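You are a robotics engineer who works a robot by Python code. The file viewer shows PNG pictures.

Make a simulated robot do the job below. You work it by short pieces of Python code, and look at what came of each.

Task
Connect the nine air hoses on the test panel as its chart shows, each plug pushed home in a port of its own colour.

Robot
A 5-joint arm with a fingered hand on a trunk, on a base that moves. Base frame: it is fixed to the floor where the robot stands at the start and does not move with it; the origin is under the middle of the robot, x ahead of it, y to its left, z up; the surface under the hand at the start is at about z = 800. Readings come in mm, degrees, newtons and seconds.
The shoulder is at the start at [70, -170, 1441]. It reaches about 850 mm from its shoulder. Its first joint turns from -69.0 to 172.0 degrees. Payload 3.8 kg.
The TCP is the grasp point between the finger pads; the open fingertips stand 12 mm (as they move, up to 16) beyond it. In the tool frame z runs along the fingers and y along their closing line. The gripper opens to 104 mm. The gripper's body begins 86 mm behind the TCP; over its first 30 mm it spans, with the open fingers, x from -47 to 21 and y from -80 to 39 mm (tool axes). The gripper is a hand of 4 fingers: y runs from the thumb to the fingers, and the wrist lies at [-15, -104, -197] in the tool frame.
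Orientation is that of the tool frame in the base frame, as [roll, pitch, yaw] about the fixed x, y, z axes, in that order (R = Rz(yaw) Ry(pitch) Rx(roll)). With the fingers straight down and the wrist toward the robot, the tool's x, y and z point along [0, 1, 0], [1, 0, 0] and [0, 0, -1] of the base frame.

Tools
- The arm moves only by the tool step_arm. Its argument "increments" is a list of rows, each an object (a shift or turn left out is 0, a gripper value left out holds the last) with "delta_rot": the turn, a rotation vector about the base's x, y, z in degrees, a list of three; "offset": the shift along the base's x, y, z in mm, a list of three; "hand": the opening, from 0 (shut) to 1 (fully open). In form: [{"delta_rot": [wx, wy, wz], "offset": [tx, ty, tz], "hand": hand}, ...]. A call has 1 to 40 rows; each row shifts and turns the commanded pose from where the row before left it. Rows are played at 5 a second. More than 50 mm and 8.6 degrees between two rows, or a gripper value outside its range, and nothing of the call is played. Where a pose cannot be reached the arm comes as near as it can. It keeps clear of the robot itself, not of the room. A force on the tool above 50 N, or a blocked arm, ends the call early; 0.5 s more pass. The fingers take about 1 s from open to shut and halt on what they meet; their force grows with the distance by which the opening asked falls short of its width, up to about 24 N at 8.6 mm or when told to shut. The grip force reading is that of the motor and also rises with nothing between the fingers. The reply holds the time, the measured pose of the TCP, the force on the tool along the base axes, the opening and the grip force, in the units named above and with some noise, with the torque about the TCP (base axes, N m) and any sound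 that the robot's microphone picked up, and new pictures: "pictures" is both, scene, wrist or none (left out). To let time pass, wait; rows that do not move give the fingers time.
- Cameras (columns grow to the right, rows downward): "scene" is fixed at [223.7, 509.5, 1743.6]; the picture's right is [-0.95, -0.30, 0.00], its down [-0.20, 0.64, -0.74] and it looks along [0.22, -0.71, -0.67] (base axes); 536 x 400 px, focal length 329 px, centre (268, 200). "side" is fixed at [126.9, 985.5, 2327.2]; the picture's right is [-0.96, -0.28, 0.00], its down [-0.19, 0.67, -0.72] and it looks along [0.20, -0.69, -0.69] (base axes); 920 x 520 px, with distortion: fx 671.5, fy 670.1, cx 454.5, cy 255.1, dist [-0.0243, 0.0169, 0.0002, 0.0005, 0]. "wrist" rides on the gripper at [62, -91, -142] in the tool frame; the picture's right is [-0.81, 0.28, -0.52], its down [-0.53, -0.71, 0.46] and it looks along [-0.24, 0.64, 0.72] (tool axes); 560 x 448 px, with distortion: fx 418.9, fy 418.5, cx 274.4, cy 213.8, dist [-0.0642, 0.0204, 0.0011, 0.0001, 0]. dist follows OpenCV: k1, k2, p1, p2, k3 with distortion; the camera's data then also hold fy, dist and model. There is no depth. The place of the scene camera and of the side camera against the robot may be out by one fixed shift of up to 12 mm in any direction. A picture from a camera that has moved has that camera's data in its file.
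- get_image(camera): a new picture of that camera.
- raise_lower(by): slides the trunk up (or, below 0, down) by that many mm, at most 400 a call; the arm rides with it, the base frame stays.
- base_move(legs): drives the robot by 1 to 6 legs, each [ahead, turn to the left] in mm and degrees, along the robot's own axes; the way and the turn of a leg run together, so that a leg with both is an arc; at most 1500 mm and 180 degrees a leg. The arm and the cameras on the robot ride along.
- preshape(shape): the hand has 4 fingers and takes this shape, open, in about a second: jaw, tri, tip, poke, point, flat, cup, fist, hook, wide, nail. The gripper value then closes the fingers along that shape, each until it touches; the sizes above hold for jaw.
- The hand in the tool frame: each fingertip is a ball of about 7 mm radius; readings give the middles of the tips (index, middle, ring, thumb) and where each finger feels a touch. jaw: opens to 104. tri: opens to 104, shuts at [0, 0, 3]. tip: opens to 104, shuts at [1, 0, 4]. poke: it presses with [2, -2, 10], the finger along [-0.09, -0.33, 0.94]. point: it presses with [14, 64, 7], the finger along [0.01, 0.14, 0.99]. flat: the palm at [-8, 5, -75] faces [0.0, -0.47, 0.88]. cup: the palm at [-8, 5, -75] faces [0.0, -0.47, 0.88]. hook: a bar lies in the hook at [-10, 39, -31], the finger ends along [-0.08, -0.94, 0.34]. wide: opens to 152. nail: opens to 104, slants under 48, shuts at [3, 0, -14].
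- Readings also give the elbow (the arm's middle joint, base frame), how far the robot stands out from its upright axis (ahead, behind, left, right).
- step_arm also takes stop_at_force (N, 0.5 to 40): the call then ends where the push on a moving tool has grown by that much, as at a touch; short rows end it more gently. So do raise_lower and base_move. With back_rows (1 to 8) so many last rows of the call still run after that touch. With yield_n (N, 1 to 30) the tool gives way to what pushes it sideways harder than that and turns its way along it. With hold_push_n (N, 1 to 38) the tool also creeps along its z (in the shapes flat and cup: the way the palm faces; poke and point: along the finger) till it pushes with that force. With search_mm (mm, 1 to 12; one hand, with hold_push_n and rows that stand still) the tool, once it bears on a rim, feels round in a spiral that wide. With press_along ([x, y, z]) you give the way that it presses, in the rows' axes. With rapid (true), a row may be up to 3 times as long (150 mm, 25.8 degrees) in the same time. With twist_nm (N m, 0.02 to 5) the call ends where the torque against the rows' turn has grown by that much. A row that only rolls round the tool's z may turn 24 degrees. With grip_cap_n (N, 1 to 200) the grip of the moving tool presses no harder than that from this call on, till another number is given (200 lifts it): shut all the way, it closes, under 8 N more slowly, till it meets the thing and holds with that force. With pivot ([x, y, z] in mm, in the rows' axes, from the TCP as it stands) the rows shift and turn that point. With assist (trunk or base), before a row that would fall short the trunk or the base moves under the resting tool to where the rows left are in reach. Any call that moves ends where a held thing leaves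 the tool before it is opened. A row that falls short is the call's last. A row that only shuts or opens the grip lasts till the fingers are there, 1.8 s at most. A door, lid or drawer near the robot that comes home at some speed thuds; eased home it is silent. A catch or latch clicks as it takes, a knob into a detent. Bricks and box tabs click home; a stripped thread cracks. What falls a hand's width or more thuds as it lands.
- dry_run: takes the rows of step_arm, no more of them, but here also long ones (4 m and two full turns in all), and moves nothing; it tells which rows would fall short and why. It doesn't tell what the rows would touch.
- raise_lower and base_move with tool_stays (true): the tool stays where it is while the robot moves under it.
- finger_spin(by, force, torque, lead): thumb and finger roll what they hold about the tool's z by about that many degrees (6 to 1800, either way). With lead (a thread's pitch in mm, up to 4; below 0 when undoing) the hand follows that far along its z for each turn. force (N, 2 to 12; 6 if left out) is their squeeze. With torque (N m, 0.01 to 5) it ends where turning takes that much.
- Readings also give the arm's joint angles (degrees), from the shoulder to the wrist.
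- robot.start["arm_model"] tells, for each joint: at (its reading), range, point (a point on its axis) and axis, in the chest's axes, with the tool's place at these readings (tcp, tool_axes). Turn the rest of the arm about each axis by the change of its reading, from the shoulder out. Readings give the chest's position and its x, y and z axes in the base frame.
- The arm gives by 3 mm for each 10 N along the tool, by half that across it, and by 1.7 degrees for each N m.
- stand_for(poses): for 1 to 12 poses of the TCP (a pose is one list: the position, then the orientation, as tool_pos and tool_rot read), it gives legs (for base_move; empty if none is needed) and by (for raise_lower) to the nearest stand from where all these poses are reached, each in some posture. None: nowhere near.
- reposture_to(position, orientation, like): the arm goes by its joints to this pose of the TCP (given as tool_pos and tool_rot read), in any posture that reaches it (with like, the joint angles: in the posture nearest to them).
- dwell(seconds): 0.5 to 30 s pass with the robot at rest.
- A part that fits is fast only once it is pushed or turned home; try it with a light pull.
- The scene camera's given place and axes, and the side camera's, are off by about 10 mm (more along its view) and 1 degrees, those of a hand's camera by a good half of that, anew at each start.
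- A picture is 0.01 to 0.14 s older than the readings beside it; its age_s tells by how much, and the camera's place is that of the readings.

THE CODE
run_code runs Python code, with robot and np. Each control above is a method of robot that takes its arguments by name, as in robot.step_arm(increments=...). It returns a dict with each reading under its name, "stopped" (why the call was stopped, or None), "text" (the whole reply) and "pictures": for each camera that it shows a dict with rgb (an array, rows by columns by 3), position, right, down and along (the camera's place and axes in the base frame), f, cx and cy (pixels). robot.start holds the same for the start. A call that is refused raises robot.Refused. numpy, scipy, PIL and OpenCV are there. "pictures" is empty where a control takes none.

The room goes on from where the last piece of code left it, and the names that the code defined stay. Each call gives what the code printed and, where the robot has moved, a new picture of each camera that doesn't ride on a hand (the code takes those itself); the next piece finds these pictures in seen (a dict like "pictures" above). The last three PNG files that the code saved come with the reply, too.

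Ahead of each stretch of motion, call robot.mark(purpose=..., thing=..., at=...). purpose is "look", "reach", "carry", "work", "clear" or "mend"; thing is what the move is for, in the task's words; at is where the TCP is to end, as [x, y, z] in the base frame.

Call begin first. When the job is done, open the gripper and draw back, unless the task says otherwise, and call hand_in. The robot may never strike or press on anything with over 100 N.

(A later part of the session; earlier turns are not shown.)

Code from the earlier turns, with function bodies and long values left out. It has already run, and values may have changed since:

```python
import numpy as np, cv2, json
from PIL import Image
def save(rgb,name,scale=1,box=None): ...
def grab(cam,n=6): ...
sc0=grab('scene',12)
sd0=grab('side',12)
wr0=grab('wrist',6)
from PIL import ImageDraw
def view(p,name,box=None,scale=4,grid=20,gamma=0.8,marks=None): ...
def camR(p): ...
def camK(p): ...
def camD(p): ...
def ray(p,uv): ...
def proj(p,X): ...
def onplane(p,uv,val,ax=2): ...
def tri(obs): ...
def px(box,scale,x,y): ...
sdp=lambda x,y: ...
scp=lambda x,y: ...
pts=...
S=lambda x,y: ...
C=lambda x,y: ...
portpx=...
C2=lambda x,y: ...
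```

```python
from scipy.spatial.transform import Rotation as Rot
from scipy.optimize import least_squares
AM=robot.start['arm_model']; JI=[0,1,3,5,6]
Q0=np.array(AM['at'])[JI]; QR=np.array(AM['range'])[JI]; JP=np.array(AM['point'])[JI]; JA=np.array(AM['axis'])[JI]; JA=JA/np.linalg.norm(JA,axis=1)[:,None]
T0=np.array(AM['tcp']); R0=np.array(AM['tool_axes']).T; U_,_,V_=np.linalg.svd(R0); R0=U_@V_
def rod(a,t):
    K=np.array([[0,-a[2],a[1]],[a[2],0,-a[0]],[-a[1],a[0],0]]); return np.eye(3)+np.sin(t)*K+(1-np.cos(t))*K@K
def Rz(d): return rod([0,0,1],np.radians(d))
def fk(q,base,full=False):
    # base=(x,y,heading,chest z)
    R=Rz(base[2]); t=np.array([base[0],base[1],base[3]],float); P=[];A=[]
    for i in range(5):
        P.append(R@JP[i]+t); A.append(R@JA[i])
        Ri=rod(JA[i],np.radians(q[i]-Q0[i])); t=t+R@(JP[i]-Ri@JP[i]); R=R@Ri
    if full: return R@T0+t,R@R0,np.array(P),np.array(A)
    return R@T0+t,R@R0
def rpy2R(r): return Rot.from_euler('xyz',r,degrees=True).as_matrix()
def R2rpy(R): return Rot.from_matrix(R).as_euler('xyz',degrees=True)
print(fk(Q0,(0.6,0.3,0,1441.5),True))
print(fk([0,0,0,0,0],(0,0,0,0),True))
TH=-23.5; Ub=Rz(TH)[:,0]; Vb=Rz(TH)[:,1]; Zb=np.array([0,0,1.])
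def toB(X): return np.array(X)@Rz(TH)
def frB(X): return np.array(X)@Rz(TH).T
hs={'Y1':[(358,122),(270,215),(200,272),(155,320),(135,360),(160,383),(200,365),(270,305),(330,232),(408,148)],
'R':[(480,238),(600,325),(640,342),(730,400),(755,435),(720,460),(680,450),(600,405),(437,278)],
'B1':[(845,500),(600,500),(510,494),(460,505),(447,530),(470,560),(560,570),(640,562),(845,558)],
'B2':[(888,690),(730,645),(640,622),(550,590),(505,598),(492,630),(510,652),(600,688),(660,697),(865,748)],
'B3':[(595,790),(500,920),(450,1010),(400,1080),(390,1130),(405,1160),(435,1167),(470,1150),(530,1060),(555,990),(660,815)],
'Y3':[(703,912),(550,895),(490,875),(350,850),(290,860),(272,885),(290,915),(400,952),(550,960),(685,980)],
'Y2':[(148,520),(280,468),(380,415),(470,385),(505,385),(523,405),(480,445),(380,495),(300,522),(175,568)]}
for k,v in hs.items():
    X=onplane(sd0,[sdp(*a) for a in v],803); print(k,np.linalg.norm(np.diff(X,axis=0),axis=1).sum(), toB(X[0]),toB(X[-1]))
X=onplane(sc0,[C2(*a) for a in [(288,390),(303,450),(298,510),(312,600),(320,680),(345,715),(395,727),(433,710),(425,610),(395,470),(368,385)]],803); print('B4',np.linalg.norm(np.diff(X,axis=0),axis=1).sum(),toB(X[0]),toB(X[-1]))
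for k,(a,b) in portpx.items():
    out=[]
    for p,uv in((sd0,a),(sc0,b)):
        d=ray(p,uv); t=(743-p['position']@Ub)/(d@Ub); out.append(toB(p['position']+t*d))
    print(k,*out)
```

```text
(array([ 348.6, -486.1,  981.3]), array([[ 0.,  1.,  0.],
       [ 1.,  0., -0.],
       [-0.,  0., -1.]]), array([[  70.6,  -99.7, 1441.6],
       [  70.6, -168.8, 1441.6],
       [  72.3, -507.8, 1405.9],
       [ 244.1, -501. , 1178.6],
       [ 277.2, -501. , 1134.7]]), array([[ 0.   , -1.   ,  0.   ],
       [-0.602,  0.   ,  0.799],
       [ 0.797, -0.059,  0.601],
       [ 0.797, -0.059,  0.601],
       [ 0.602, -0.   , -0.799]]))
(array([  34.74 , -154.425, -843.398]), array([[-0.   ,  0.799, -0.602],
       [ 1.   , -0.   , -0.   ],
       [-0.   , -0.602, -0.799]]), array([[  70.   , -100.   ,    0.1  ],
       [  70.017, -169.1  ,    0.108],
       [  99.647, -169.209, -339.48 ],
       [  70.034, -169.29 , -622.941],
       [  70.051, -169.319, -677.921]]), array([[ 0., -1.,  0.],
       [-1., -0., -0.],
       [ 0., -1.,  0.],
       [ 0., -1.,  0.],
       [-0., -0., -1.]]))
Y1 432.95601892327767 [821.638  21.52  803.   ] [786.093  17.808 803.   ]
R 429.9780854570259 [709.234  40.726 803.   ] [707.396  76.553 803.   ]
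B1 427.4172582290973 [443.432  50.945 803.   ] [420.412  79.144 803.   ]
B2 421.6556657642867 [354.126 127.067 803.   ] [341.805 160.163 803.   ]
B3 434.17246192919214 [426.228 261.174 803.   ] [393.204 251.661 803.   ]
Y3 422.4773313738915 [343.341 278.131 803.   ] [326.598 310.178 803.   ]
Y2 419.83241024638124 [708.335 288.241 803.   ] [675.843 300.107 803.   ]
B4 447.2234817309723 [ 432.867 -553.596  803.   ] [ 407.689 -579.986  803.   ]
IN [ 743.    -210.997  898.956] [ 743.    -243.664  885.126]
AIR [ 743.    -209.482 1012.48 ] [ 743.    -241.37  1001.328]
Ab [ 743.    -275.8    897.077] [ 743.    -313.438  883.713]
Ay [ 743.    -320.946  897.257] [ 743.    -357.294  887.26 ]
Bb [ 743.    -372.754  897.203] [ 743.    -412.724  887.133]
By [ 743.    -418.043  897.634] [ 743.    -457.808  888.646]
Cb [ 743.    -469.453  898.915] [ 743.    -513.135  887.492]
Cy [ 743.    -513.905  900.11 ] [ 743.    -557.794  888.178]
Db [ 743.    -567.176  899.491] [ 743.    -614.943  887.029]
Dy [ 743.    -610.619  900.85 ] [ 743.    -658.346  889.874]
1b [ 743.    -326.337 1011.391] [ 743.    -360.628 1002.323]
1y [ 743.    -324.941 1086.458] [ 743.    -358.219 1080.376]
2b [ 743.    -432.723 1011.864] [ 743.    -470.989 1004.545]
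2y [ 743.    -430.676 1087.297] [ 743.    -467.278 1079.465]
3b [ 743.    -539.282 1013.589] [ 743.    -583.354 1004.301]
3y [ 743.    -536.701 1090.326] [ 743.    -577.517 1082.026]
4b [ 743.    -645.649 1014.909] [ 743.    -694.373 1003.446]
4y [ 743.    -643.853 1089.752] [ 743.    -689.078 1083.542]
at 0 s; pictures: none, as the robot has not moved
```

```python
pz,Rz0,Pz,Az=fk([0,0,0,0,0],(0,0,0,0),True)
SH=np.array([70.,-169.1,0]); e0=Pz[2]-SH; f0=Pz[3]-Pz[2]
w_t=Rz0.T@(Pz[3]-pz); a_t=Rz0.T@Az[4]; n_t=Rz0.T@Az[3]
print(w_t,a_t,n_t)
L1=np.hypot(e0[0],e0[2]); L2=np.hypot(f0[0],f0[2]); al1=np.arctan2(e0[0],-e0[2]); al2=np.arctan2(f0[0],-f0[2])
def ikv(p,R,base):
    """vectorised: base (...,4). returns q (2,...,5), out-of-plane error deg (2,...), ok"""
    base=np.array(base,float); c=np.cos(np.radians(base[...,2])); s=np.sin(np.radians(base[...,2]))
    def loc(v): return np.stack([c*v[...,0]+s*v[...,1],-s*v[...,0]+c*v[...,1],v[...,2]+0*c],-1)
    W=loc(p+R@w_t-base[...,[0,1,3]])-SH
    a=loc(R@a_t+0*W); nt=loc(R@n_t+0*W)
    D=np.linalg.norm(W,axis=-1); cc=(D**2-L1**2-L2**2)/(2*L1*L2); ok0=abs(cc)<1
    q3=np.arccos(np.clip(cc,-1,1))+al1-al2
    wx=e0[0]+L2*np.sin(al2+q3); wz=-e0[2]+L2*np.cos(al2+q3)
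    s1=-W[...,1]/wz; ok0=ok0&(abs(s1)<1)
    Q=[];E=[];OK=[]
    for br in (0,1):
        q1=np.arcsin(np.clip(s1,-1,1)); 
        if br: q1=np.pi-q1
        q0=np.arctan2(W[...,0],-W[...,2])-np.arctan2(wx,wz*np.cos(q1)); q0=(q0+np.pi*0.7)%(2*np.pi)-np.pi*0.7
        ex=np.stack([np.cos(q0),0*q0,np.sin(q0)],-1)
        dn=np.stack([np.sin(q0)*np.cos(q1),-np.sin(q1),-np.cos(q0)*np.cos(q1)],-1)
        n=np.cross(dn,ex)
        err=np.degrees(np.arcsin(np.clip((a*n).sum(-1),-1,1)))
        q5=np.arctan2((a*ex).sum(-1),(a*dn).sum(-1))-q3; q5=(q5+np.pi)%(2*np.pi)-np.pi
        q6=np.arctan2((np.cross(n,nt)*a).sum(-1),(n*nt).sum(-1))
        q=np.degrees(np.stack([q0,q1,q3,q5,q6],-1))
        Q.append(q);E.append(err);OK.append(ok0&((q>QR[:,0])&(q<QR[:,1])).all(-1))
    return np.array(Q),np.array(E),np.array(OK)
for q in ([10,30,60,20,40],[-30,110,80,-40,-100],[50,-10,100,-70,150]):
    b=(10,20,30,1400); p,R=fk(q,b); print(ikv(p,R,b))
def toolR(pdir,beta,case,phi=0):
    pdir=np.array(pdir,float); pdir/=np.linalg.norm(pdir)
    y=np.cross(pdir,Zb); y/=np.linalg.norm(y); up=np.cross(y,pdir)
    if case==2: y=-y
    b=np.radians(beta); z=np.cos(b)*pdir-np.sin(b)*up
    R=np.c_[np.cross(y,z),y,z]
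    return rod(pdir,np.radians(phi))@R
def azv(d): return np.array([np.cos(np.radians(d)),np.sin(np.radians(d)),0])
Hs=np.arange(1050,1488,4.)
def feasH(p,R,xyh,marg=3):
    b=np.c_[np.tile(xyh,(len(Hs),1)),Hs]; Q,E,OK=ikv(p,R,b); out=[]
    OK=OK&((Q>QR[:,0]+marg)&(Q<QR[:,1]-marg)).all(-1)
    for br in (0,1):
        i=np.where(OK[br,1:]&OK[br,:-1]&(E[br,1:]*E[br,:-1]<=0))[0]
        for j in i: out.append((Hs[j],Q[br,j]))
    return out
PORTB={'IN':(-227,890),'AIR':(-227,1003),'Ab':(-295,890),'Ay':(-340,890),'Bb':(-395,890),'By':(-440,890),'Cb':(-495,890),'Cy':(-540,890),'Db':(-595,890),'Dy':(-640,890),
'1b':(-345,1005),'1y':(-345,1082),'2b':(-455,1005),'2y':(-455,1082),'3b':(-565,1005),'3y':(-565,1082),'4b':(-675,1005),'4y':(-675,1082)}
for case,beta in((1,55),(2,50)):
  for st in ((0,0,23.5),(50,-250,0),(50,-250,30),(100,-400,30),(100,-400,60)):
    print('case',case,'stand',st)
    for k in('IN','By','Dy','1y','4y'):
        p=np.array([725,*PORTB[k]]); o=[]
        for phi in range(-90,91,10):
            f=feasH(p,toolR([1,0,0],beta,case,phi),st)
            if f: o.append((phi,[int(h) for h,_ in f]))
        print('  ',k,o)
```

```text
[ -14.953 -104.486 -197.3  ] [0.    0.602 0.799] [-1. -0.  0.]
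(array([[  10.008,   30.018,   59.993,   20.002,   39.999],
       [-108.649,  149.982,   59.993,  -81.71 , -158.93 ]]), array([-0.006, 23.156]), array([ True, False]))
(array([[  20.472,   69.999,   79.975,  -42.204, -163.528],
       [ -29.956,  110.001,   79.975,  -39.973, -100.041]]), array([-3.593, -0.013]), array([ True,  True]))
(array([[ 50.018, -10.004,  99.972, -69.993, 149.979],
       [-40.118, 190.004,  99.972, -41.382, -16.359]]), array([0.008, 3.491]), array([ True, False]))
case 1 stand (0, 0, 23.5)
   IN [(20, [1354]), (60, [1178]), (70, [1130]), (80, [1082])]
   By [(-10, [1162]), (0, [1298]), (60, [1078])]
   Dy [(-20, [1110]), (-10, [1178])]
   1y [(0, [1170, 1374]), (60, [1358]), (70, [1306]), (80, [1242])]
   4y [(-80, [1066])]
case 1 stand (50, -250, 0)
   IN [(60, [1210])]
   By []
   Dy [(20, [1326])]
   1y []
   4y [(20, [1106]), (50, [1230])]
case 1 stand (50, -250, 30)
   IN [(40, [1330]), (70, [1106])]
   By [(10, [1246]), (20, [1406]), (60, [1254]), (70, [1234]), (80, [1214])]
   Dy [(-30, [1102]), (-20, [1186]), (-10, [1274]), (0, [1366]), (10, [1466])]
   1y [(60, [1418]), (70, [1382]), (80, [1354]), (90, [1330])]
   4y [(-60, [1202]), (-40, [1274]), (-30, [1334]), (-20, [1406]), (80, [1322])]
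case 1 stand (100, -400, 30)
   IN []
   By [(30, [1234]), (60, [1222]), (70, [1182]), (80, [1154]), (90, [1138])]
   Dy [(0, [1226]), (10, [1346]), (20, [1466]), (60, [1298]), (90, [1254])]
   1y [(80, [1230]), (90, [1174])]
   4y [(-10, [1362]), (0, [1470]), (80, [1466]), (90, [1446])]
case 1 stand (100, -400, 60)
   IN [(30, [1342]), (70, [1246]), (80, [1226]), (90, [1242])]
   By [(0, [1354]), (60, [1386]), (70, [1414]), (80, [1434]), (90, [1438])]
   Dy [(50, [1442]), (60, [1450]), (70, [1438]), (80, [1418]), (90, [1382])]
   1y []
   4y [(-40, [1474])]
case 2 stand (0, 0, 23.5)
   IN [(-60, [1350]), (-30, [1190]), (-20, [1138]), (-10, [1094])]
   By [(-90, [1146]), (-80, [1302]), (-30, [1162]), (-20, [1102])]
   Dy []
   1y [(-80, [1158, 1342]), (-30, [1386]), (-20, [1346]), (-10, [1298]), (0, [1058, 1222])]
   4y [(-90, [1114])]
case 2 stand (50, -250, 0)
   IN []
   By []
   Dy [(-60, [1394])]
   1y []
   4y []
case 2 stand (50, -250, 30)
   IN [(-40, [1250]), (80, [1062]), (90, [1134])]
   By [(-70, [1170]), (-60, [1382]), (-30, [1258]), (-20, [1238]), (-10, [1226]), (20, [1198]), (30, [1186]), (40, [1178]), (50, [1174]), (60, [1174]), (70, [1182]), (80, [1186])]
   Dy [(-90, [1238]), (-80, [1346]), (-70, [1470]), (-30, [1282]), (10, [1170]), (20, [1118]), (30, [1054])]
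   1y [(-30, [1430]), (-20, [1378]), (-10, [1350]), (0, [1330]), (10, [1322]), (30, [1314]), (40, [1318]), (50, [1326]), (60, [1342]), (70, [1358]), (80, [1382]), (90, [1402])]
   4y [(-90, [1462]), (-30, [1466])]
case 2 stand (100, -400, 30)
   IN [(-20, [1430])]
   By [(-20, [1178]), (-10, [1142]), (0, [1126]), (10, [1122]), (30, [1138]), (40, [1150]), (50, [1166]), (60, [1178]), (70, [1194]), (80, [1218]), (90, [1246])]
   Dy [(-80, [1158]), (-70, [1306]), (-60, [1454]), (-30, [1294]), (-20, [1294]), (0, [1294]), (10, [1286]), (20, [1274]), (30, [1262]), (40, [1250]), (50, [1242]), (60, [1234]), (70, [1226]), (80, [1218])]
   1y [(70, [1110, 1194]), (80, [1278]), (90, [1338])]
   4y [(-80, [1422]), (10, [1482]), (20, [1466]), (30, [1450]), (40, [1434]), (50, [1418]), (60, [1406]), (70, [1398])]
case 2 stand (100, -400, 60)
   IN [(-50, [1250]), (-40, [1410]), (-10, [1234]), (10, [1266]), (20, [1382]), (30, [1434]), (40, [1450]), (50, [1438])]
   By [(-80, [1298]), (-70, [1386]), (-60, [1466]), (-20, [1398]), (-10, [1454]), (30, [1470])]
   Dy [(-90, [1386]), (-80, [1442]), (-40, [1442]), (-30, [1478]), (0, [1470])]
   1y []
   4y []
at 0 s; pictures: none, as the robot has not moved
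```

```python
def show(r):
    print({k:r[k] for k in ('stopped','time_s','tool_pos','tool_rot','ft_force','ft_torque','gripper_width','grasp_force','joint angles','chest position','robot x, y, heading') if k in r})
    ex={k:v for k,v in r.items() if k not in ('stopped','time_s','tool_pos','tool_rot','ft_force','ft_torque','gripper_width','grasp_force','joint angles','chest position','robot x, y, heading','pictures','text','shape','elbow','trunk travel left (down, up)','stands out','chest axes')}
    print(ex)
robot.mark(purpose='reach',thing='red air hose plug',at=[675,-256,808])
r=robot.preshape(shape='tip'); show(r); print(r['text'])
w=grab('wrist',3); view(w,'a.png',None,2,grid=50)
sd=grab('side',6); view(sd,'b.png',(480,170,600,260),9,grid=0)
sc=grab('scene',6); view(sc,'c.png',(290,110,390,190),10,grid=0)
```

```text
{'stopped': None, 'time_s': 0.9, 'tool_pos': [348.5, -488.1, 981.0], 'tool_rot': [180.0, 0.0, 90.0], 'ft_force': [0.0, -0.7, 0.1], 'ft_torque': [-0.01, -0.01, 0.01], 'gripper_width': 103.5, 'grasp_force': 0.1, 'joint angles': [-53.0, 86.6, 0.0, 97.4, 0.0, -7.4, 86.6], 'chest position': [0.6, 0.3, 1441.5], 'robot x, y, heading': [2.2, -3.1, 0.1]}
{'fingertips': [[1.4, 57.7, 2.3], [-9.0, -2.8, -43.7], [-24.4, -6.8, -50.0], [-0.6, -59.0, 1.6]]}
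time_s: 0.9
tool_pos: [348.5, -488.1, 981.0]
tool_rot: [180.0, 0.0, 90.0]
ft_force: [0.0, -0.7, 0.1]
ft_torque: [-0.01, -0.01, 0.01]
gripper_width: 103.5
grasp_force: 0.1
shape: tip
fingertips: [[1.4, 57.7, 2.3], [-9.0, -2.8, -43.7], [-24.4, -6.8, -50.0], [-0.6, -59.0, 1.6]]
joint angles: [-53.0, 86.6, 0.0, 97.4, 0.0, -7.4, 86.6]
elbow: [68.2, -505.6, 1404.2]
trunk travel left (down, up): [-894.0, 46.0]
robot x, y, heading: [2.2, -3.1, 0.1]
stands out: [415.0, 272.0, 309.0, 575.0]
chest position: [0.6, 0.3, 1441.5]
chest axes: [[1.0, 0.0, 0.0], [0.0, 1.0, 0.0003], [0.0, -0.0003, 1.0]]
at 1 s; pictures: scene, side, a.png, b.png, c.png
```

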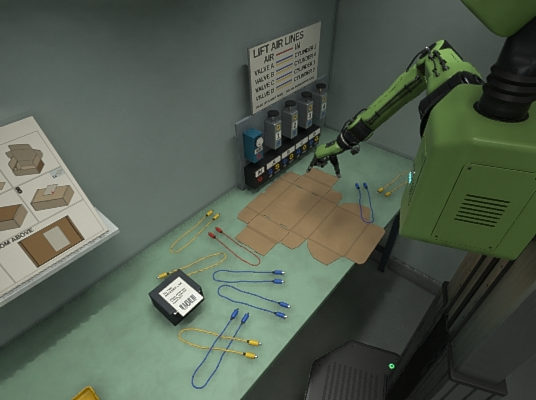

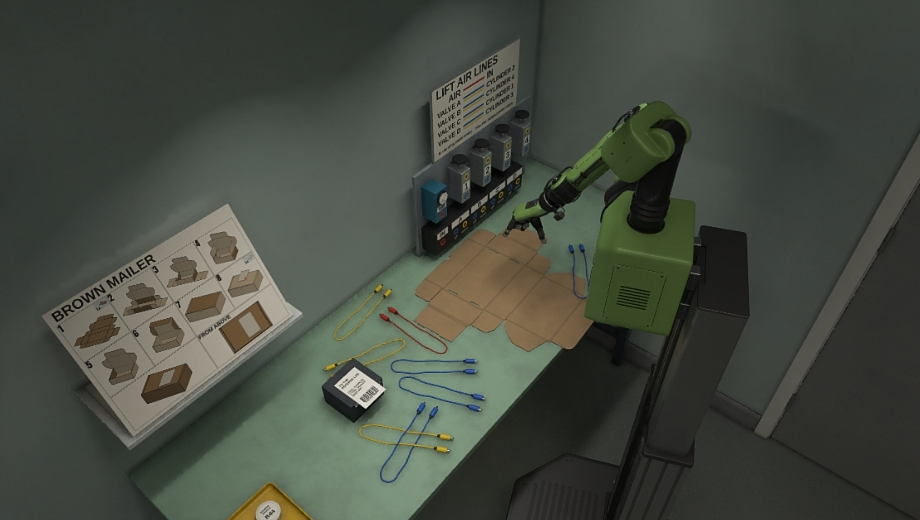

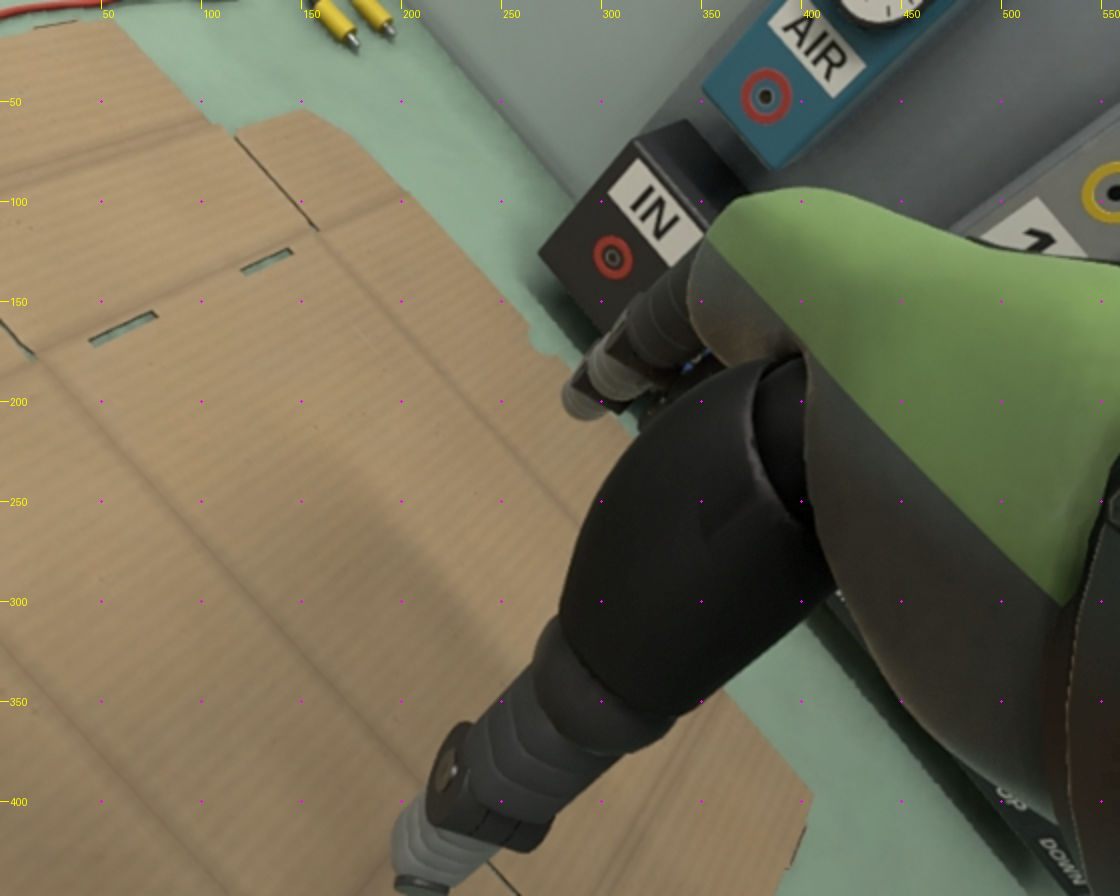

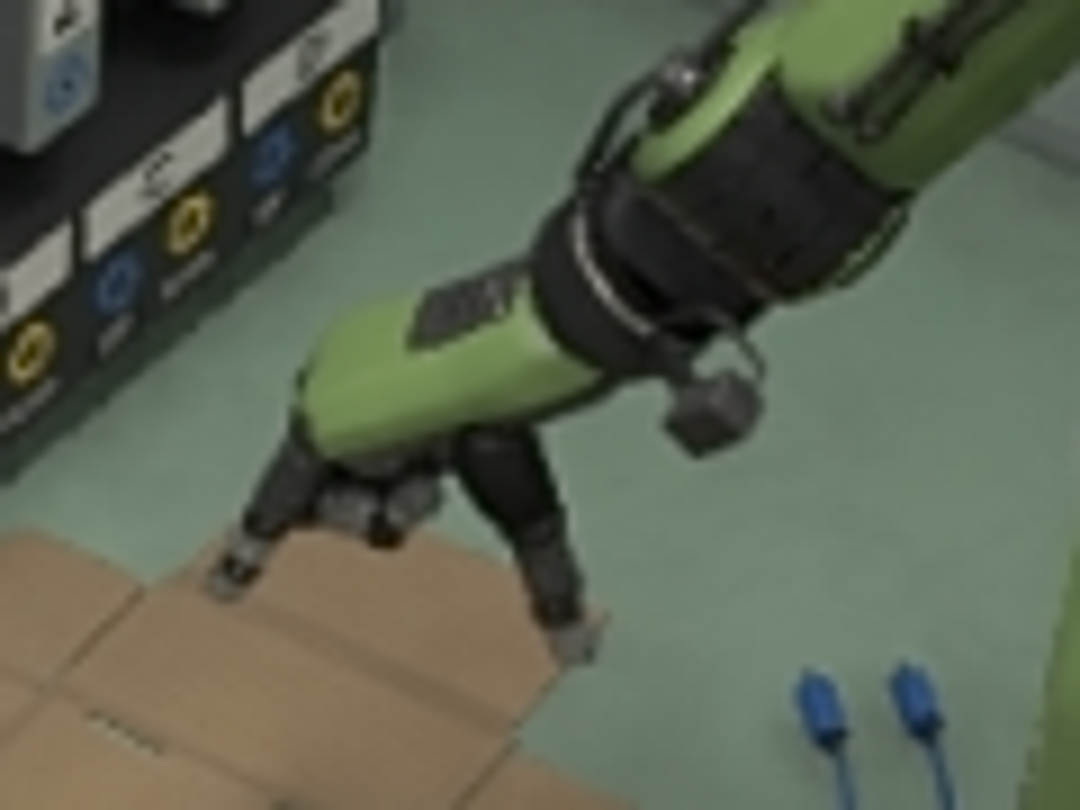

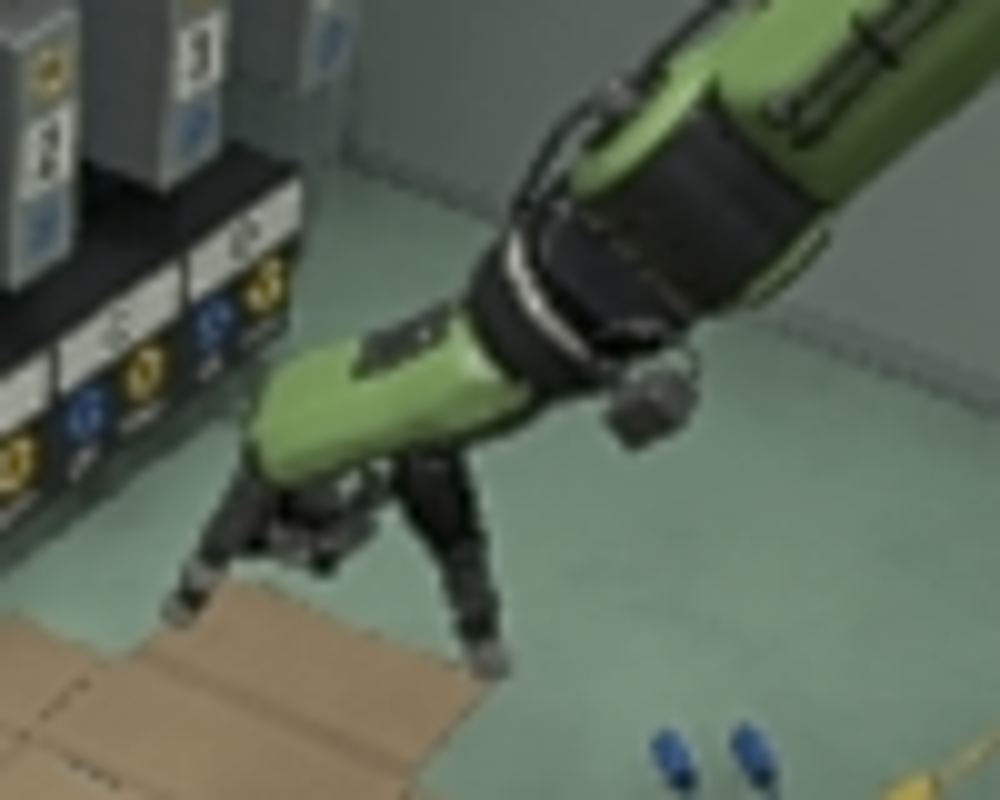

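```python
# tip, tail pixel in side / scene crops
pl={'Y1a':((398,82),(360,119),(408,92),(370,122)),'Y1b':((449,106),(409,146),(447,113),(410,146)),
'Ra':((428,206),(480,237),(422,193),(462,223)),'Rb':((383,245),(434,276),(380,227),(421,256)),
'Y2a':((72,552),(146,521),(70,498),(140,471)),
'B1a':((922,500),(847,500),(838,465),(768,463)),'B1b':((922,559),(847,557),(836,520),(768,518)),
'B2a':((964,710),(890,689),(873,668),(803,649)),'B2b':((942,770),(866,748),(852,731),(780,708)),
'B3a':((632,727),(595,790),(559,682),(517,744)),'B3b':((700,750),(661,814),(622,706),(583,770)),
'Y3a':((790,926),(705,911),(700,893),(618,879)),'Y3b':((772,994),(688,980),(676,970),(595,954))}
PL={}
for k,(a,b,c,d) in pl.items():
    t=(onplane(sd0,sdp(*a),808)+onplane(sc0,scp(*c),808))/2; e=(onplane(sd0,sdp(*b),808)+onplane(sc0,scp(*d),808))/2
    t=toB(t);e=toB(e); dd=t-e; PL[k]=((t*0.45+e*0.55),np.degrees(np.arctan2(dd[1],dd[0]))); print(k,PL[k],np.linalg.norm(dd))
for k,(c,d) in {'B4a':((262,325),(283,380)),'B4b':((342,320),(365,378)),'Y4a':((472,425),(540,380)),'Y4b':((545,462),(612,422))}.items():
    t=toB(onplane(sc0,C2(*c),808)); e=toB(onplane(sc0,C2(*d),808)); dd=t-e; PL[k]=((t*0.45+e*0.55)+[3,12,0],np.degrees(np.arctan2(dd[1],dd[0]))); print(k,PL[k])
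st=(0,0,23.5)
for k,(p,az) in PL.items():
    o=[]
    for case in (1,2):
        for beta in (50,55):
            for phi in (-10,0,10):
                f=feasH(p,toolR(azv(az),beta,case,phi),st)
                if f: o.append((case,beta,phi,[int(h) for h,_ in f]))
    print(k,o)
```

```text
Y1a (array([817.195,  -3.553, 808.   ]), np.float64(-84.96536467442455)) 35.55116919968487
Y1b (array([781.244,  -6.847, 808.   ]), np.float64(-83.36530472558005)) 37.30823700163675
Ra (array([719.646,  34.323, 808.   ]), np.float64(0.5583920685574782)) 38.21586293784104
Rb (array([718.686,  70.855, 808.   ]), np.float64(1.709011535564045)) 37.41555720387761
Y2a (array([707.768, 300.198, 808.   ]), np.float64(68.51592397292366)) 39.77641136286379
B1a (array([422.006,  34.399, 808.   ]), np.float64(-140.66244949211463)) 39.06744432850723
B1b (array([399.102,  62.842, 808.   ]), np.float64(-141.59475792132207)) 37.76324780028462
B2a (array([330.546, 115.604, 808.   ]), np.float64(-157.48955906643133)) 37.79280500690921
B2b (array([317.771, 149.53 , 808.   ]), np.float64(-158.68349682665433)) 38.424787452503985
B3a (array([424.144, 240.271, 808.   ]), np.float64(-76.57264634632008)) 39.14059664301433
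B3b (array([390.225, 229.073, 808.   ]), np.float64(-76.64026203402517)) 39.4763306734136
Y3a (array([319.751, 264.733, 808.   ]), np.float64(-150.15783268918366)) 40.12113709264508
Y3b (array([303.356, 297.453, 808.   ]), np.float64(-150.34938597598517)) 38.879068506565716
B4a (array([ 450.695, -553.096,  808.   ]), np.float64(-46.69381625894743))
B4b (array([ 424.442, -578.993,  808.   ]), np.float64(-47.22298396144013))
Y4a (array([ 356.346, -593.473,  808.   ]), np.float64(80.0331187540723))
Y4b (array([ 320.182, -589.377,  808.   ]), np.float64(77.10255350392673))
Y1a []
Y1b []
Ra []
Rb []
Y2a []
B1a []
B1b []
B2a []
B2b []
B3a []
B3b []
Y3a []
Y3b []
B4a [(1, 55, -10, [1318]), (1, 55, 0, [1386]), (1, 55, 10, [1442]), (2, 50, -10, [1378]), (2, 50, 0, [1390]), (2, 55, -10, [1350]), (2, 55, 0, [1366]), (2, 55, 10, [1362])]
B4b [(1, 55, -10, [1342]), (1, 55, 0, [1402]), (2, 50, -10, [1386]), (2, 50, 0, [1382]), (2, 55, -10, [1358]), (2, 55, 0, [1366])]
Y4a [(1, 55, 10, [1178])]
Y4b [(1, 55, 10, [1218])]
at 1 s; pictures: none, as the robot has not moved
```

```python
view(sd0,'a.png',(480,170,800,520),3.4,grid=20,gamma=0.55)
view(sc0,'b.png',(250,60,536,400),3.4,grid=20,gamma=0.55)
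print('leg foot',toB(onplane(sd0,(617,363),0)),toB(onplane(sc0,(381,270),0)))
print('wall foot',toB(onplane(sd0,[(765,437),(712,408),(640,368)],0)))
print('bench left back corner',toB(onplane(sd0,(129,474),800)))
for z in (150,200,250,300): print(z,onplane(sd0,[(516,481),(566,455),(617,466)],z), onplane(sc0,[(313,365),(353,341),(395,355)],z))
```

```text
leg foot [ 306.631 -835.726    0.   ] [ 284.537 -874.772    0.   ]
wall foot [[-322.061 -890.397    0.   ]
 [-104.786 -883.107    0.   ]
 [ 217.693 -875.158    0.   ]]
bench left back corner [856.299 845.594 800.   ]
150 [[ 238.437 -158.42   150.   ]
 [  88.404 -305.895  150.   ]
 [ -91.878 -313.295  150.   ]] [[ 210.779 -148.453  150.   ]
 [  46.489 -318.33   150.   ]
 [-151.712 -309.866  150.   ]]
200 [[ 235.876 -132.15   200.   ]
 [  89.288 -276.238  200.   ]
 [ -86.853 -283.468  200.   ]] [[ 211.184 -127.809  200.   ]
 [  52.049 -292.357  200.   ]
 [-139.933 -284.158  200.   ]]
250 [[ 233.314 -105.879  250.   ]
 [  90.173 -246.581  250.   ]
 [ -81.829 -253.64   250.   ]] [[ 211.59  -107.165  250.   ]
 [  57.609 -266.383  250.   ]
 [-128.154 -258.45   250.   ]]
300 [[ 230.753  -79.609  300.   ]
 [  91.057 -216.923  300.   ]
 [ -76.805 -223.813  300.   ]] [[ 211.995  -86.522  300.   ]
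 [  63.169 -240.41   300.   ]
 [-116.376 -232.742  300.   ]]
at 1 s; pictures: a.png, b.png
```

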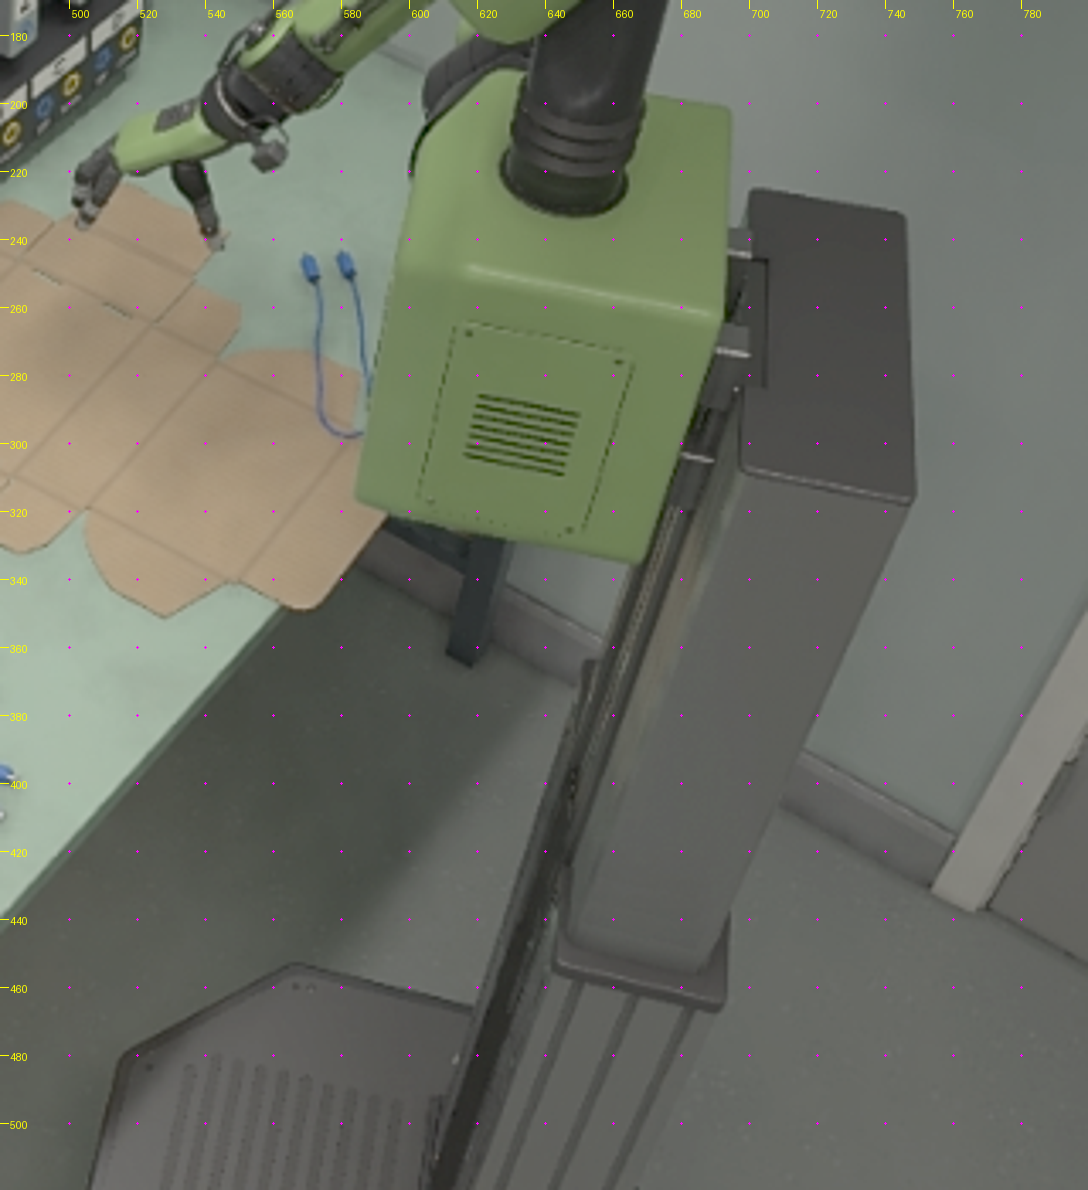

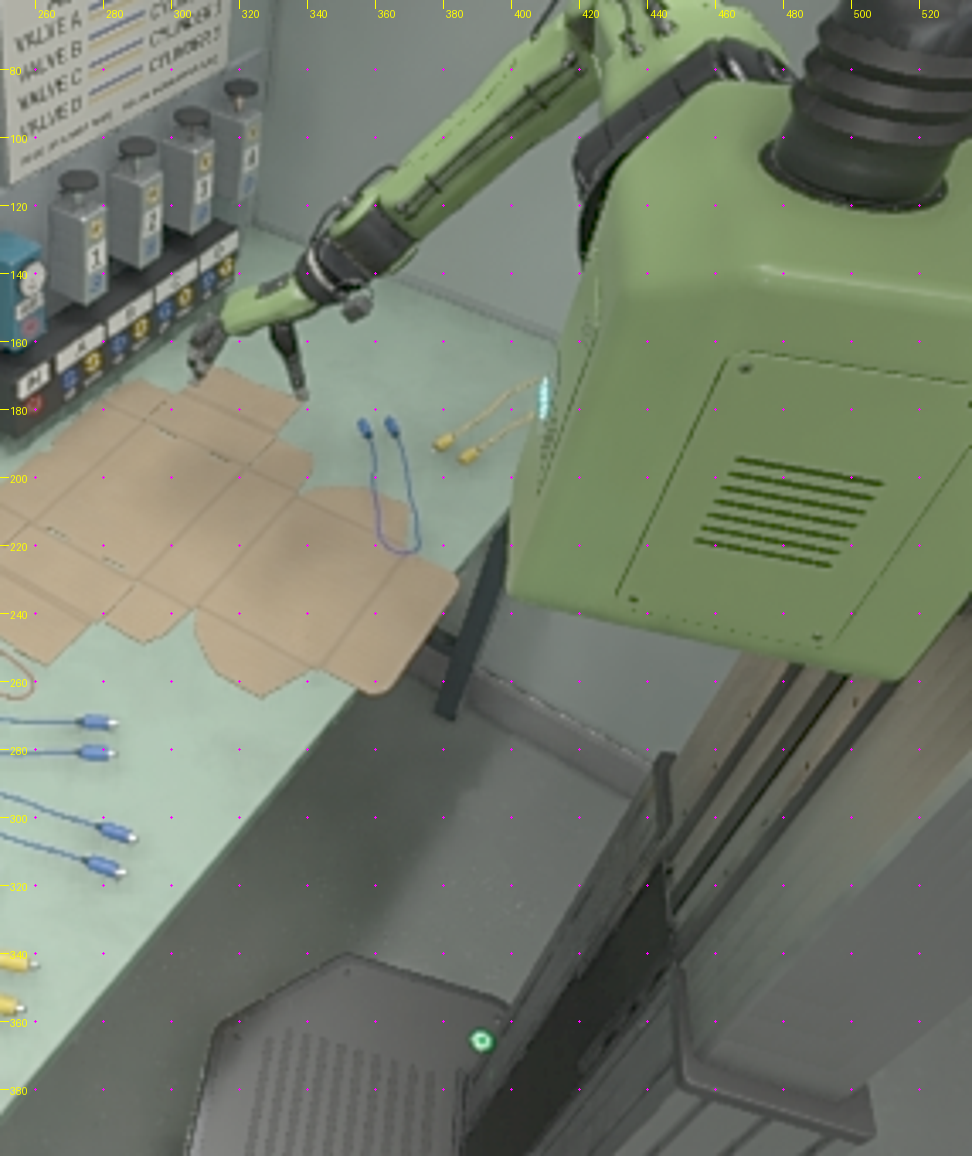

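```python
Hs=np.arange(1160,1480,8.)
def feasGrid(p,R,U,V,PS,marg=5):
    g=np.stack(np.meshgrid(U,V,PS,Hs,indexing='ij'),-1); Q,E,OK=ikv(p,R,g)
    OK=OK&((Q>QR[:,0]+marg)&(Q<QR[:,1]-marg)).all(-1)&(Q[...,2]>22)
    c=OK[...,1:]&OK[...,:-1]&(E[...,1:]*E[...,:-1]<=0)
    return c  # br,u,v,psi,H
Vs=np.arange(-550,301,25.)
def rng(m,vals):
    return ''.join('#' if x else '.' for x in m)
for ps in (30,60,90):
  for u in (100,):
    print('psi',ps,'u',u,' v from -550 by 25')
    for k in ('Ra','Y1b','Y2a','B1a','B2a','B3a','Y3a','B4a','Y4a'):
        p,az=PL[k]; o=[]
        for case in (1,2):
            m=np.zeros(len(Vs),bool)
            for phi in (-4,0,4): m|=feasGrid(p,toolR(azv(az),52,case,phi),[u],Vs,[ps]).any((0,1,3,4))
            o.append(rng(m,Vs))
        print('%4s'%k,*o)
    for k in ('IN','AIR','By','Dy','1b','1y','4b','4y'):
        p=np.array([725,*PORTB[k]]); o=[]
        for case in (1,2):
            m=np.zeros(len(Vs),bool)
            for phi in range(-10,31,5): m|=feasGrid(p,toolR([1,0,0],52,case,phi if case==1 else -phi),[u],Vs,[ps]).any((0,1,3,4))
            o.append(rng(m,Vs))
        print('%4s'%k,*o)
```

```text
psi 30 u 100  v from -550 by 25
  Ra .................................## ........###..................#.####
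 Y1b ................................... ................................###
 Y2a ..............................##### ...................................
 B1a ................................... ...................................
 B2a ................................... ...................................
 B3a ................................... ...................................
 Y3a ................................... ...................................
 B4a ..............####................. ...................................
 Y4a #################.................. ...................................
  IN ...............#################### ###.#.#...#....###################.
 AIR ...............#################### #####.#......####################.#
  By .......########################.... .#....#################.#..........
  Dy #######################............ ###############.#..................
  1b ...........#######################. #....#..####################.#.....
  1y ............############........... #......###########....######.......
  4b #####################.............. ################...................
  4y ###########........................ ####.....######....................
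psi 60 u 100  v from -550 by 25
  Ra ................................... ...##............##################
 Y1b ................................... ....................###############
 Y2a ........................######..... .............................##....
 B1a ................................... .............................######
 B2a ................................... .................................#.
 B3a ................................... ...................................
 Y3a ................................... ...................................
 B4a ......###.......................... ...................................
 Y4a ................................... ...................................
  IN ..............................##... ##############################.....
 AIR ................................... #############......................
  By .....................####.......... #######################............
  Dy .............####.................. ###############....................
  1b ................................#.. ########................#...#......
  1y ...............................#### ####.....................#..#......
  4b ................................... ...................................
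  4y .................#####............. ...................................
psi 90 u 100  v from -550 by 25
  Ra ................................... ......###.#........................
 Y1b ................................... .........########################.#
 Y2a .............#########............. ...................################
 B1a ...........#....................... ...................................
 B2a ..............#.................... ...................................
 B3a ................................... ...................................
 Y3a .....................#............. ...................................
 B4a ................................... ...................................
 Y4a ................................... ...................................
  IN ................................... #.###.#.#.#........................
 AIR ..............................#.... #..................................
  By ................................... ...................................
  Dy ................................... ...................................
  1b .........................#......... ...................................
  1y ........................###........ ...................................
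  4b ............#...................... ...................................
  4y ...........###..................... ...................................
at 1 s; pictures: none, as the robot has not moved
```

```python
Vs=np.arange(-550,701,25.); PSs=np.arange(-30,121,7.5)
def fmap(p,Rs,u):
    m=np.zeros((len(Vs),len(PSs)))
    for R in Rs: m+=feasGrid(p,R,[u],Vs,PSs).any((0,1,4))
    return m/len(Rs)
def sheet(items,name,cols=4):
    cw,ch=len(Vs)*5+30,len(PSs)*5+30
    im=Image.new('RGB',(cw*cols,ch*((len(items)+cols-1)//cols)),(40,40,40)); d=ImageDraw.Draw(im)
    for i,(t,m1,m2) in enumerate(items):
        a=np.zeros((len(PSs),len(Vs),3),np.uint8); a[...,0]=(np.where(m1>0,0.4+0.6*m1,0)*255).T; a[...,1]=(np.where(m2>0,0.4+0.6*m2,0)*255).T
        x0=(i%cols)*cw+25;y0=(i//cols)*ch+14
        im.paste(Image.fromarray(a[::-1]).resize((len(Vs)*5,len(PSs)*5),Image.NEAREST),(x0,y0)); d.text((x0,y0-12),t)
        for v in(-400,-200,0,200,400,600): x=x0+(v+550)/5+2; d.line([(x,y0),(x,y0+len(PSs)*5)],fill=(60,60,160)); d.text((x-10,y0+len(PSs)*5),str(v))
        for ps in(0,30,60,90): y=y0+(120-ps)/1.5+2; d.line([(x0,y),(x0+len(Vs)*5,y)],fill=(60,60,160)); d.text((x0-16,y-5),str(ps))
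    im.save(name)
import time; t0=time.time()
for u,nm in((-50,'a.png'),(100,'b.png')):
    it=[]
    for k in ('Ra','Y1b','Y2a','B1a','B2a','B3a','Y3a','B4a','Y4a'):
        p,az=PL[k]; it.append((k+' u%d'%u,*[fmap(p,[toolR(azv(az),b,c,ph) for b in(50,58) for ph in(-4,0,4)],u) for c in(1,2)]))
    for k in ('IN','AIR','Ay','By','Cy','Dy','1b','1y','3b','4b','4y'):
        p=np.array([725,*PORTB[k]]); it.append((k,*[fmap(p,[toolR([1,0,0],55,c,ph*(3-2*c)) for ph in range(-10,31,5)],u) for c in(1,2)]))
    sheet(it,nm)
print(time.time()-t0)
```

```text
48.06538724899292
at 1 s; pictures: a.png, b.png
```

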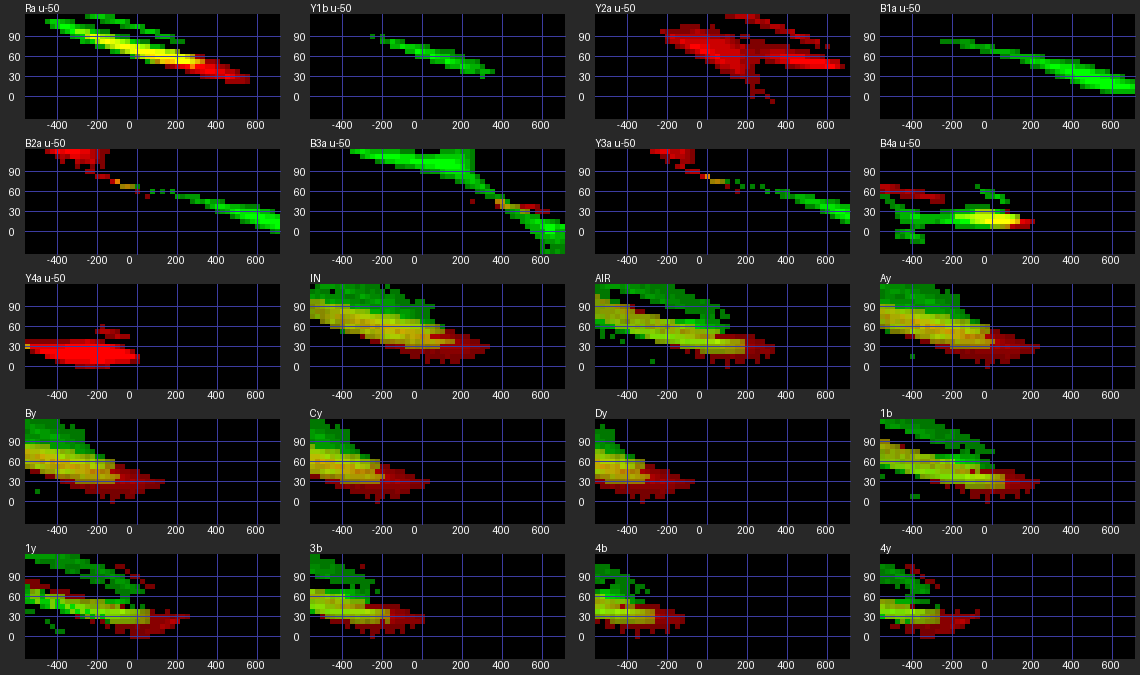

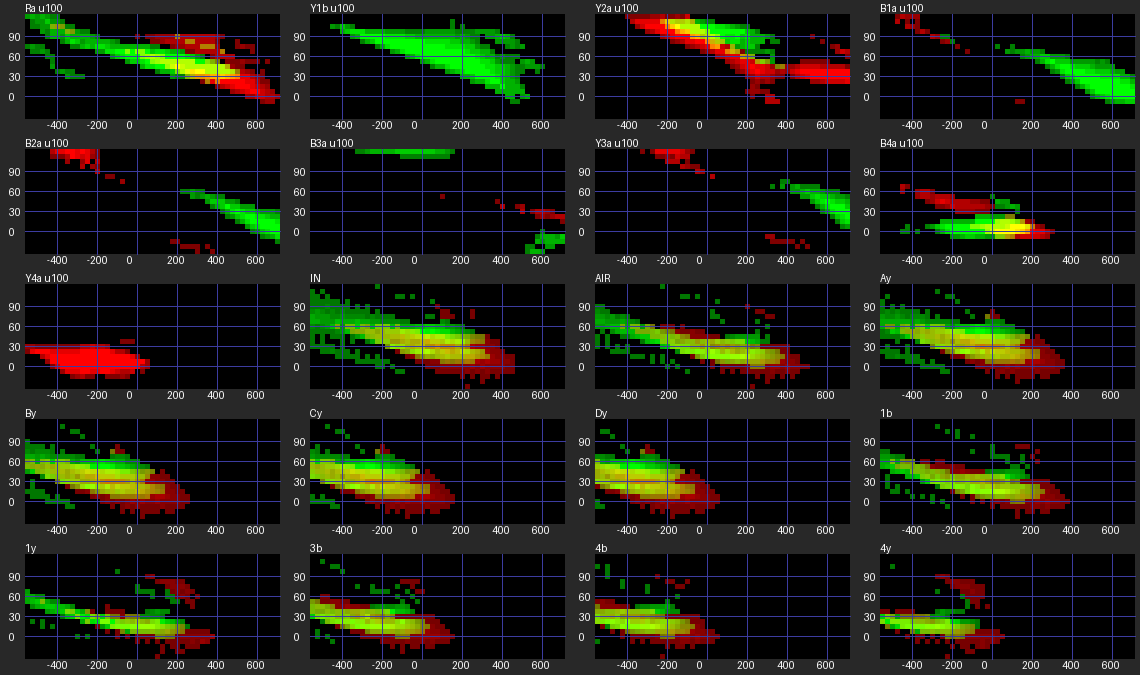

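```python
def state(r):
    return np.array(r['tool_pos'],float), rpy2R(r['tool_rot'])
def baseof(r):
    c=r['chest position']; ax=np.array(r['chest axes']); return np.array([c[0],c[1],np.degrees(np.arctan2(ax[0][1],ax[0][0])),c[2]])
p,R=state(r); b=baseof(r)
n=fk(Q0,b,True)[3][2]; a=R@a_t; ax=np.cross(a,n)
for ang in(1,2,4,8,15):
    rr=robot.dry_run(increments=[{'delta_rot':list(ax*ang),'offset':[0,0,0]}])
    R2=rod(ax,np.radians(ang))@R
    print(ang,ikv(p,R2,b)[1],[ (dh,np.round(ikv(p,R2,b+[0,0,0,dh])[1],1)) for dh in(-30,30)],rr['text'])
print(rr.keys())
for off in([50,0,0],[0,50,0],[0,0,-50],[0,150,0]):
    rr=robot.dry_run(increments=[{'offset':off}]); print(off,ikv(p+off,R,b)[1],rr['text'])
```

```text
1 [2.989 7.65 ] [(-30, array([2.1, 2.1])), (30, array([-13.6,  28.4]))] every row is in reach
fingertips at the last pose, as now bent (base frame): [[406.0, -486.0, 979.0], [344.0, -496.0, 1024.0], [340.0, -512.0, 1031.0], [289.0, -487.0, 978.0]]
2 [5.946 8.109] [(-30, array([3.9, 3.9])), (30, array([-12.1,  29.9]))] every row is in reach
fingertips at the last pose, as now bent (base frame): [[406.0, -486.0, 980.0], [343.0, -496.0, 1024.0], [339.0, -512.0, 1031.0], [289.0, -487.0, 977.0]]
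4 [10.443 10.443] [(-30, array([7.4, 7.4])), (30, array([-9.1, 32.9]))] would fall short: row 1 (row 1: the arm can't take that pose from this posture; short by 1.0 mm and 3.0 degrees; no clear posture reaches the last pose from here; it does with the tool turned by [0.0, 15.0, 0.0] degrees about the base axes; with assist the robot looks for a place from which the rows are in reach)
fingertips at the last pose, as now bent (base frame): [[406.0, -486.0, 982.0], [342.0, -495.0, 1024.0], [337.0, -511.0, 1030.0], [289.0, -487.0, 975.0]]
8 [12.217 22.169] [(-30, array([14.5, 14.5])), (30, array([-3.5, 39. ]))] would fall short: row 1 (row 1: the arm can't take that pose from this posture; short by 1.0 mm and 7.0 degrees; no clear posture reaches the last pose from here; with assist the robot looks for a place from which the rows are in reach)
fingertips at the last pose, as now bent (base frame): [[406.0, -486.0, 986.0], [339.0, -495.0, 1023.0], [334.0, -511.0, 1030.0], [290.0, -486.0, 971.0]]
15 [16.281 40.196] [(-30, array([26.7, 26.7])), (30, array([ 4.4, 49. ]))] would fall short: row 1 (row 1: the arm can't take that pose from this posture; short by 1.0 mm and 14.0 degrees; no clear posture reaches the last pose from here; it does with the tool turned by [0.0, 15.0, 0.0] degrees about the base axes; with assist the robot looks for a place from which the rows are in reach)
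fingertips at the last pose, as now bent (base frame): [[405.0, -486.0, 993.0], [334.0, -495.0, 1022.0], [328.0, -511.0, 1028.0], [292.0, -486.0, 964.0]]
dict_keys(['stopped', 'text', 'would fall short', 'fingertips at the last pose, as now bent (base frame)', 'pictures'])
[50, 0, 0] [-25.577  19.57 ] would fall short: row 1 (row 1: the arm can't take that pose from this posture; short by 49.0 mm and 0.0 degrees; no clear posture reaches the last pose from here; with assist the robot looks for a place from which the rows are in reach)
fingertips at the last pose, as now bent (base frame): [[456.0, -486.0, 978.0], [395.0, -496.0, 1024.0], [391.0, -512.0, 1031.0], [339.0, -487.0, 979.0]]
[0, 50, 0] [-6.412 13.512] would fall short: row 1 (row 1: the arm can't take that pose from this posture; short by 20.0 mm and 0.0 degrees; no clear posture reaches the last pose from here; it does with the base -200.0 mm ahead and 0.0 to the left and the trunk moved by -150.0; with assist the robot looks for a place from which the rows are in reach)
fingertips at the last pose, as now bent (base frame): [[406.0, -436.0, 978.0], [345.0, -446.0, 1024.0], [341.0, -462.0, 1031.0], [289.0, -437.0, 979.0]]
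[0, 0, -50] [-18.768  32.503] would fall short: row 1 (row 1: the arm can't take that pose from this posture; short by 49.0 mm and 0.0 degrees; the last pose is in reach with the trunk moved by -50.0 mm; with assist the robot looks for a place from which the rows are in reach)
fingertips at the last pose, as now bent (base frame): [[406.0, -486.0, 928.0], [345.0, -496.0, 974.0], [341.0, -512.0, 981.0], [289.0, -487.0, 929.0]]
[0, 150, 0] [-16.19   22.018] would fall short: row 1 (row 1: the arm can't take that pose from this posture; short by 120.0 mm and 0.0 degrees; no clear posture reaches the last pose from here; it does with the base -200.0 mm ahead and 0.0 to the left and the trunk moved by -150.0; with assist the robot looks for a place from which the rows are in reach)
fingertips at the last pose, as now bent (base frame): [[406.0, -336.0, 978.0], [345.0, -346.0, 1024.0], [341.0, -362.0, 1031.0], [289.0, -337.0, 979.0]]
at 1 s; pictures: scene, side
```

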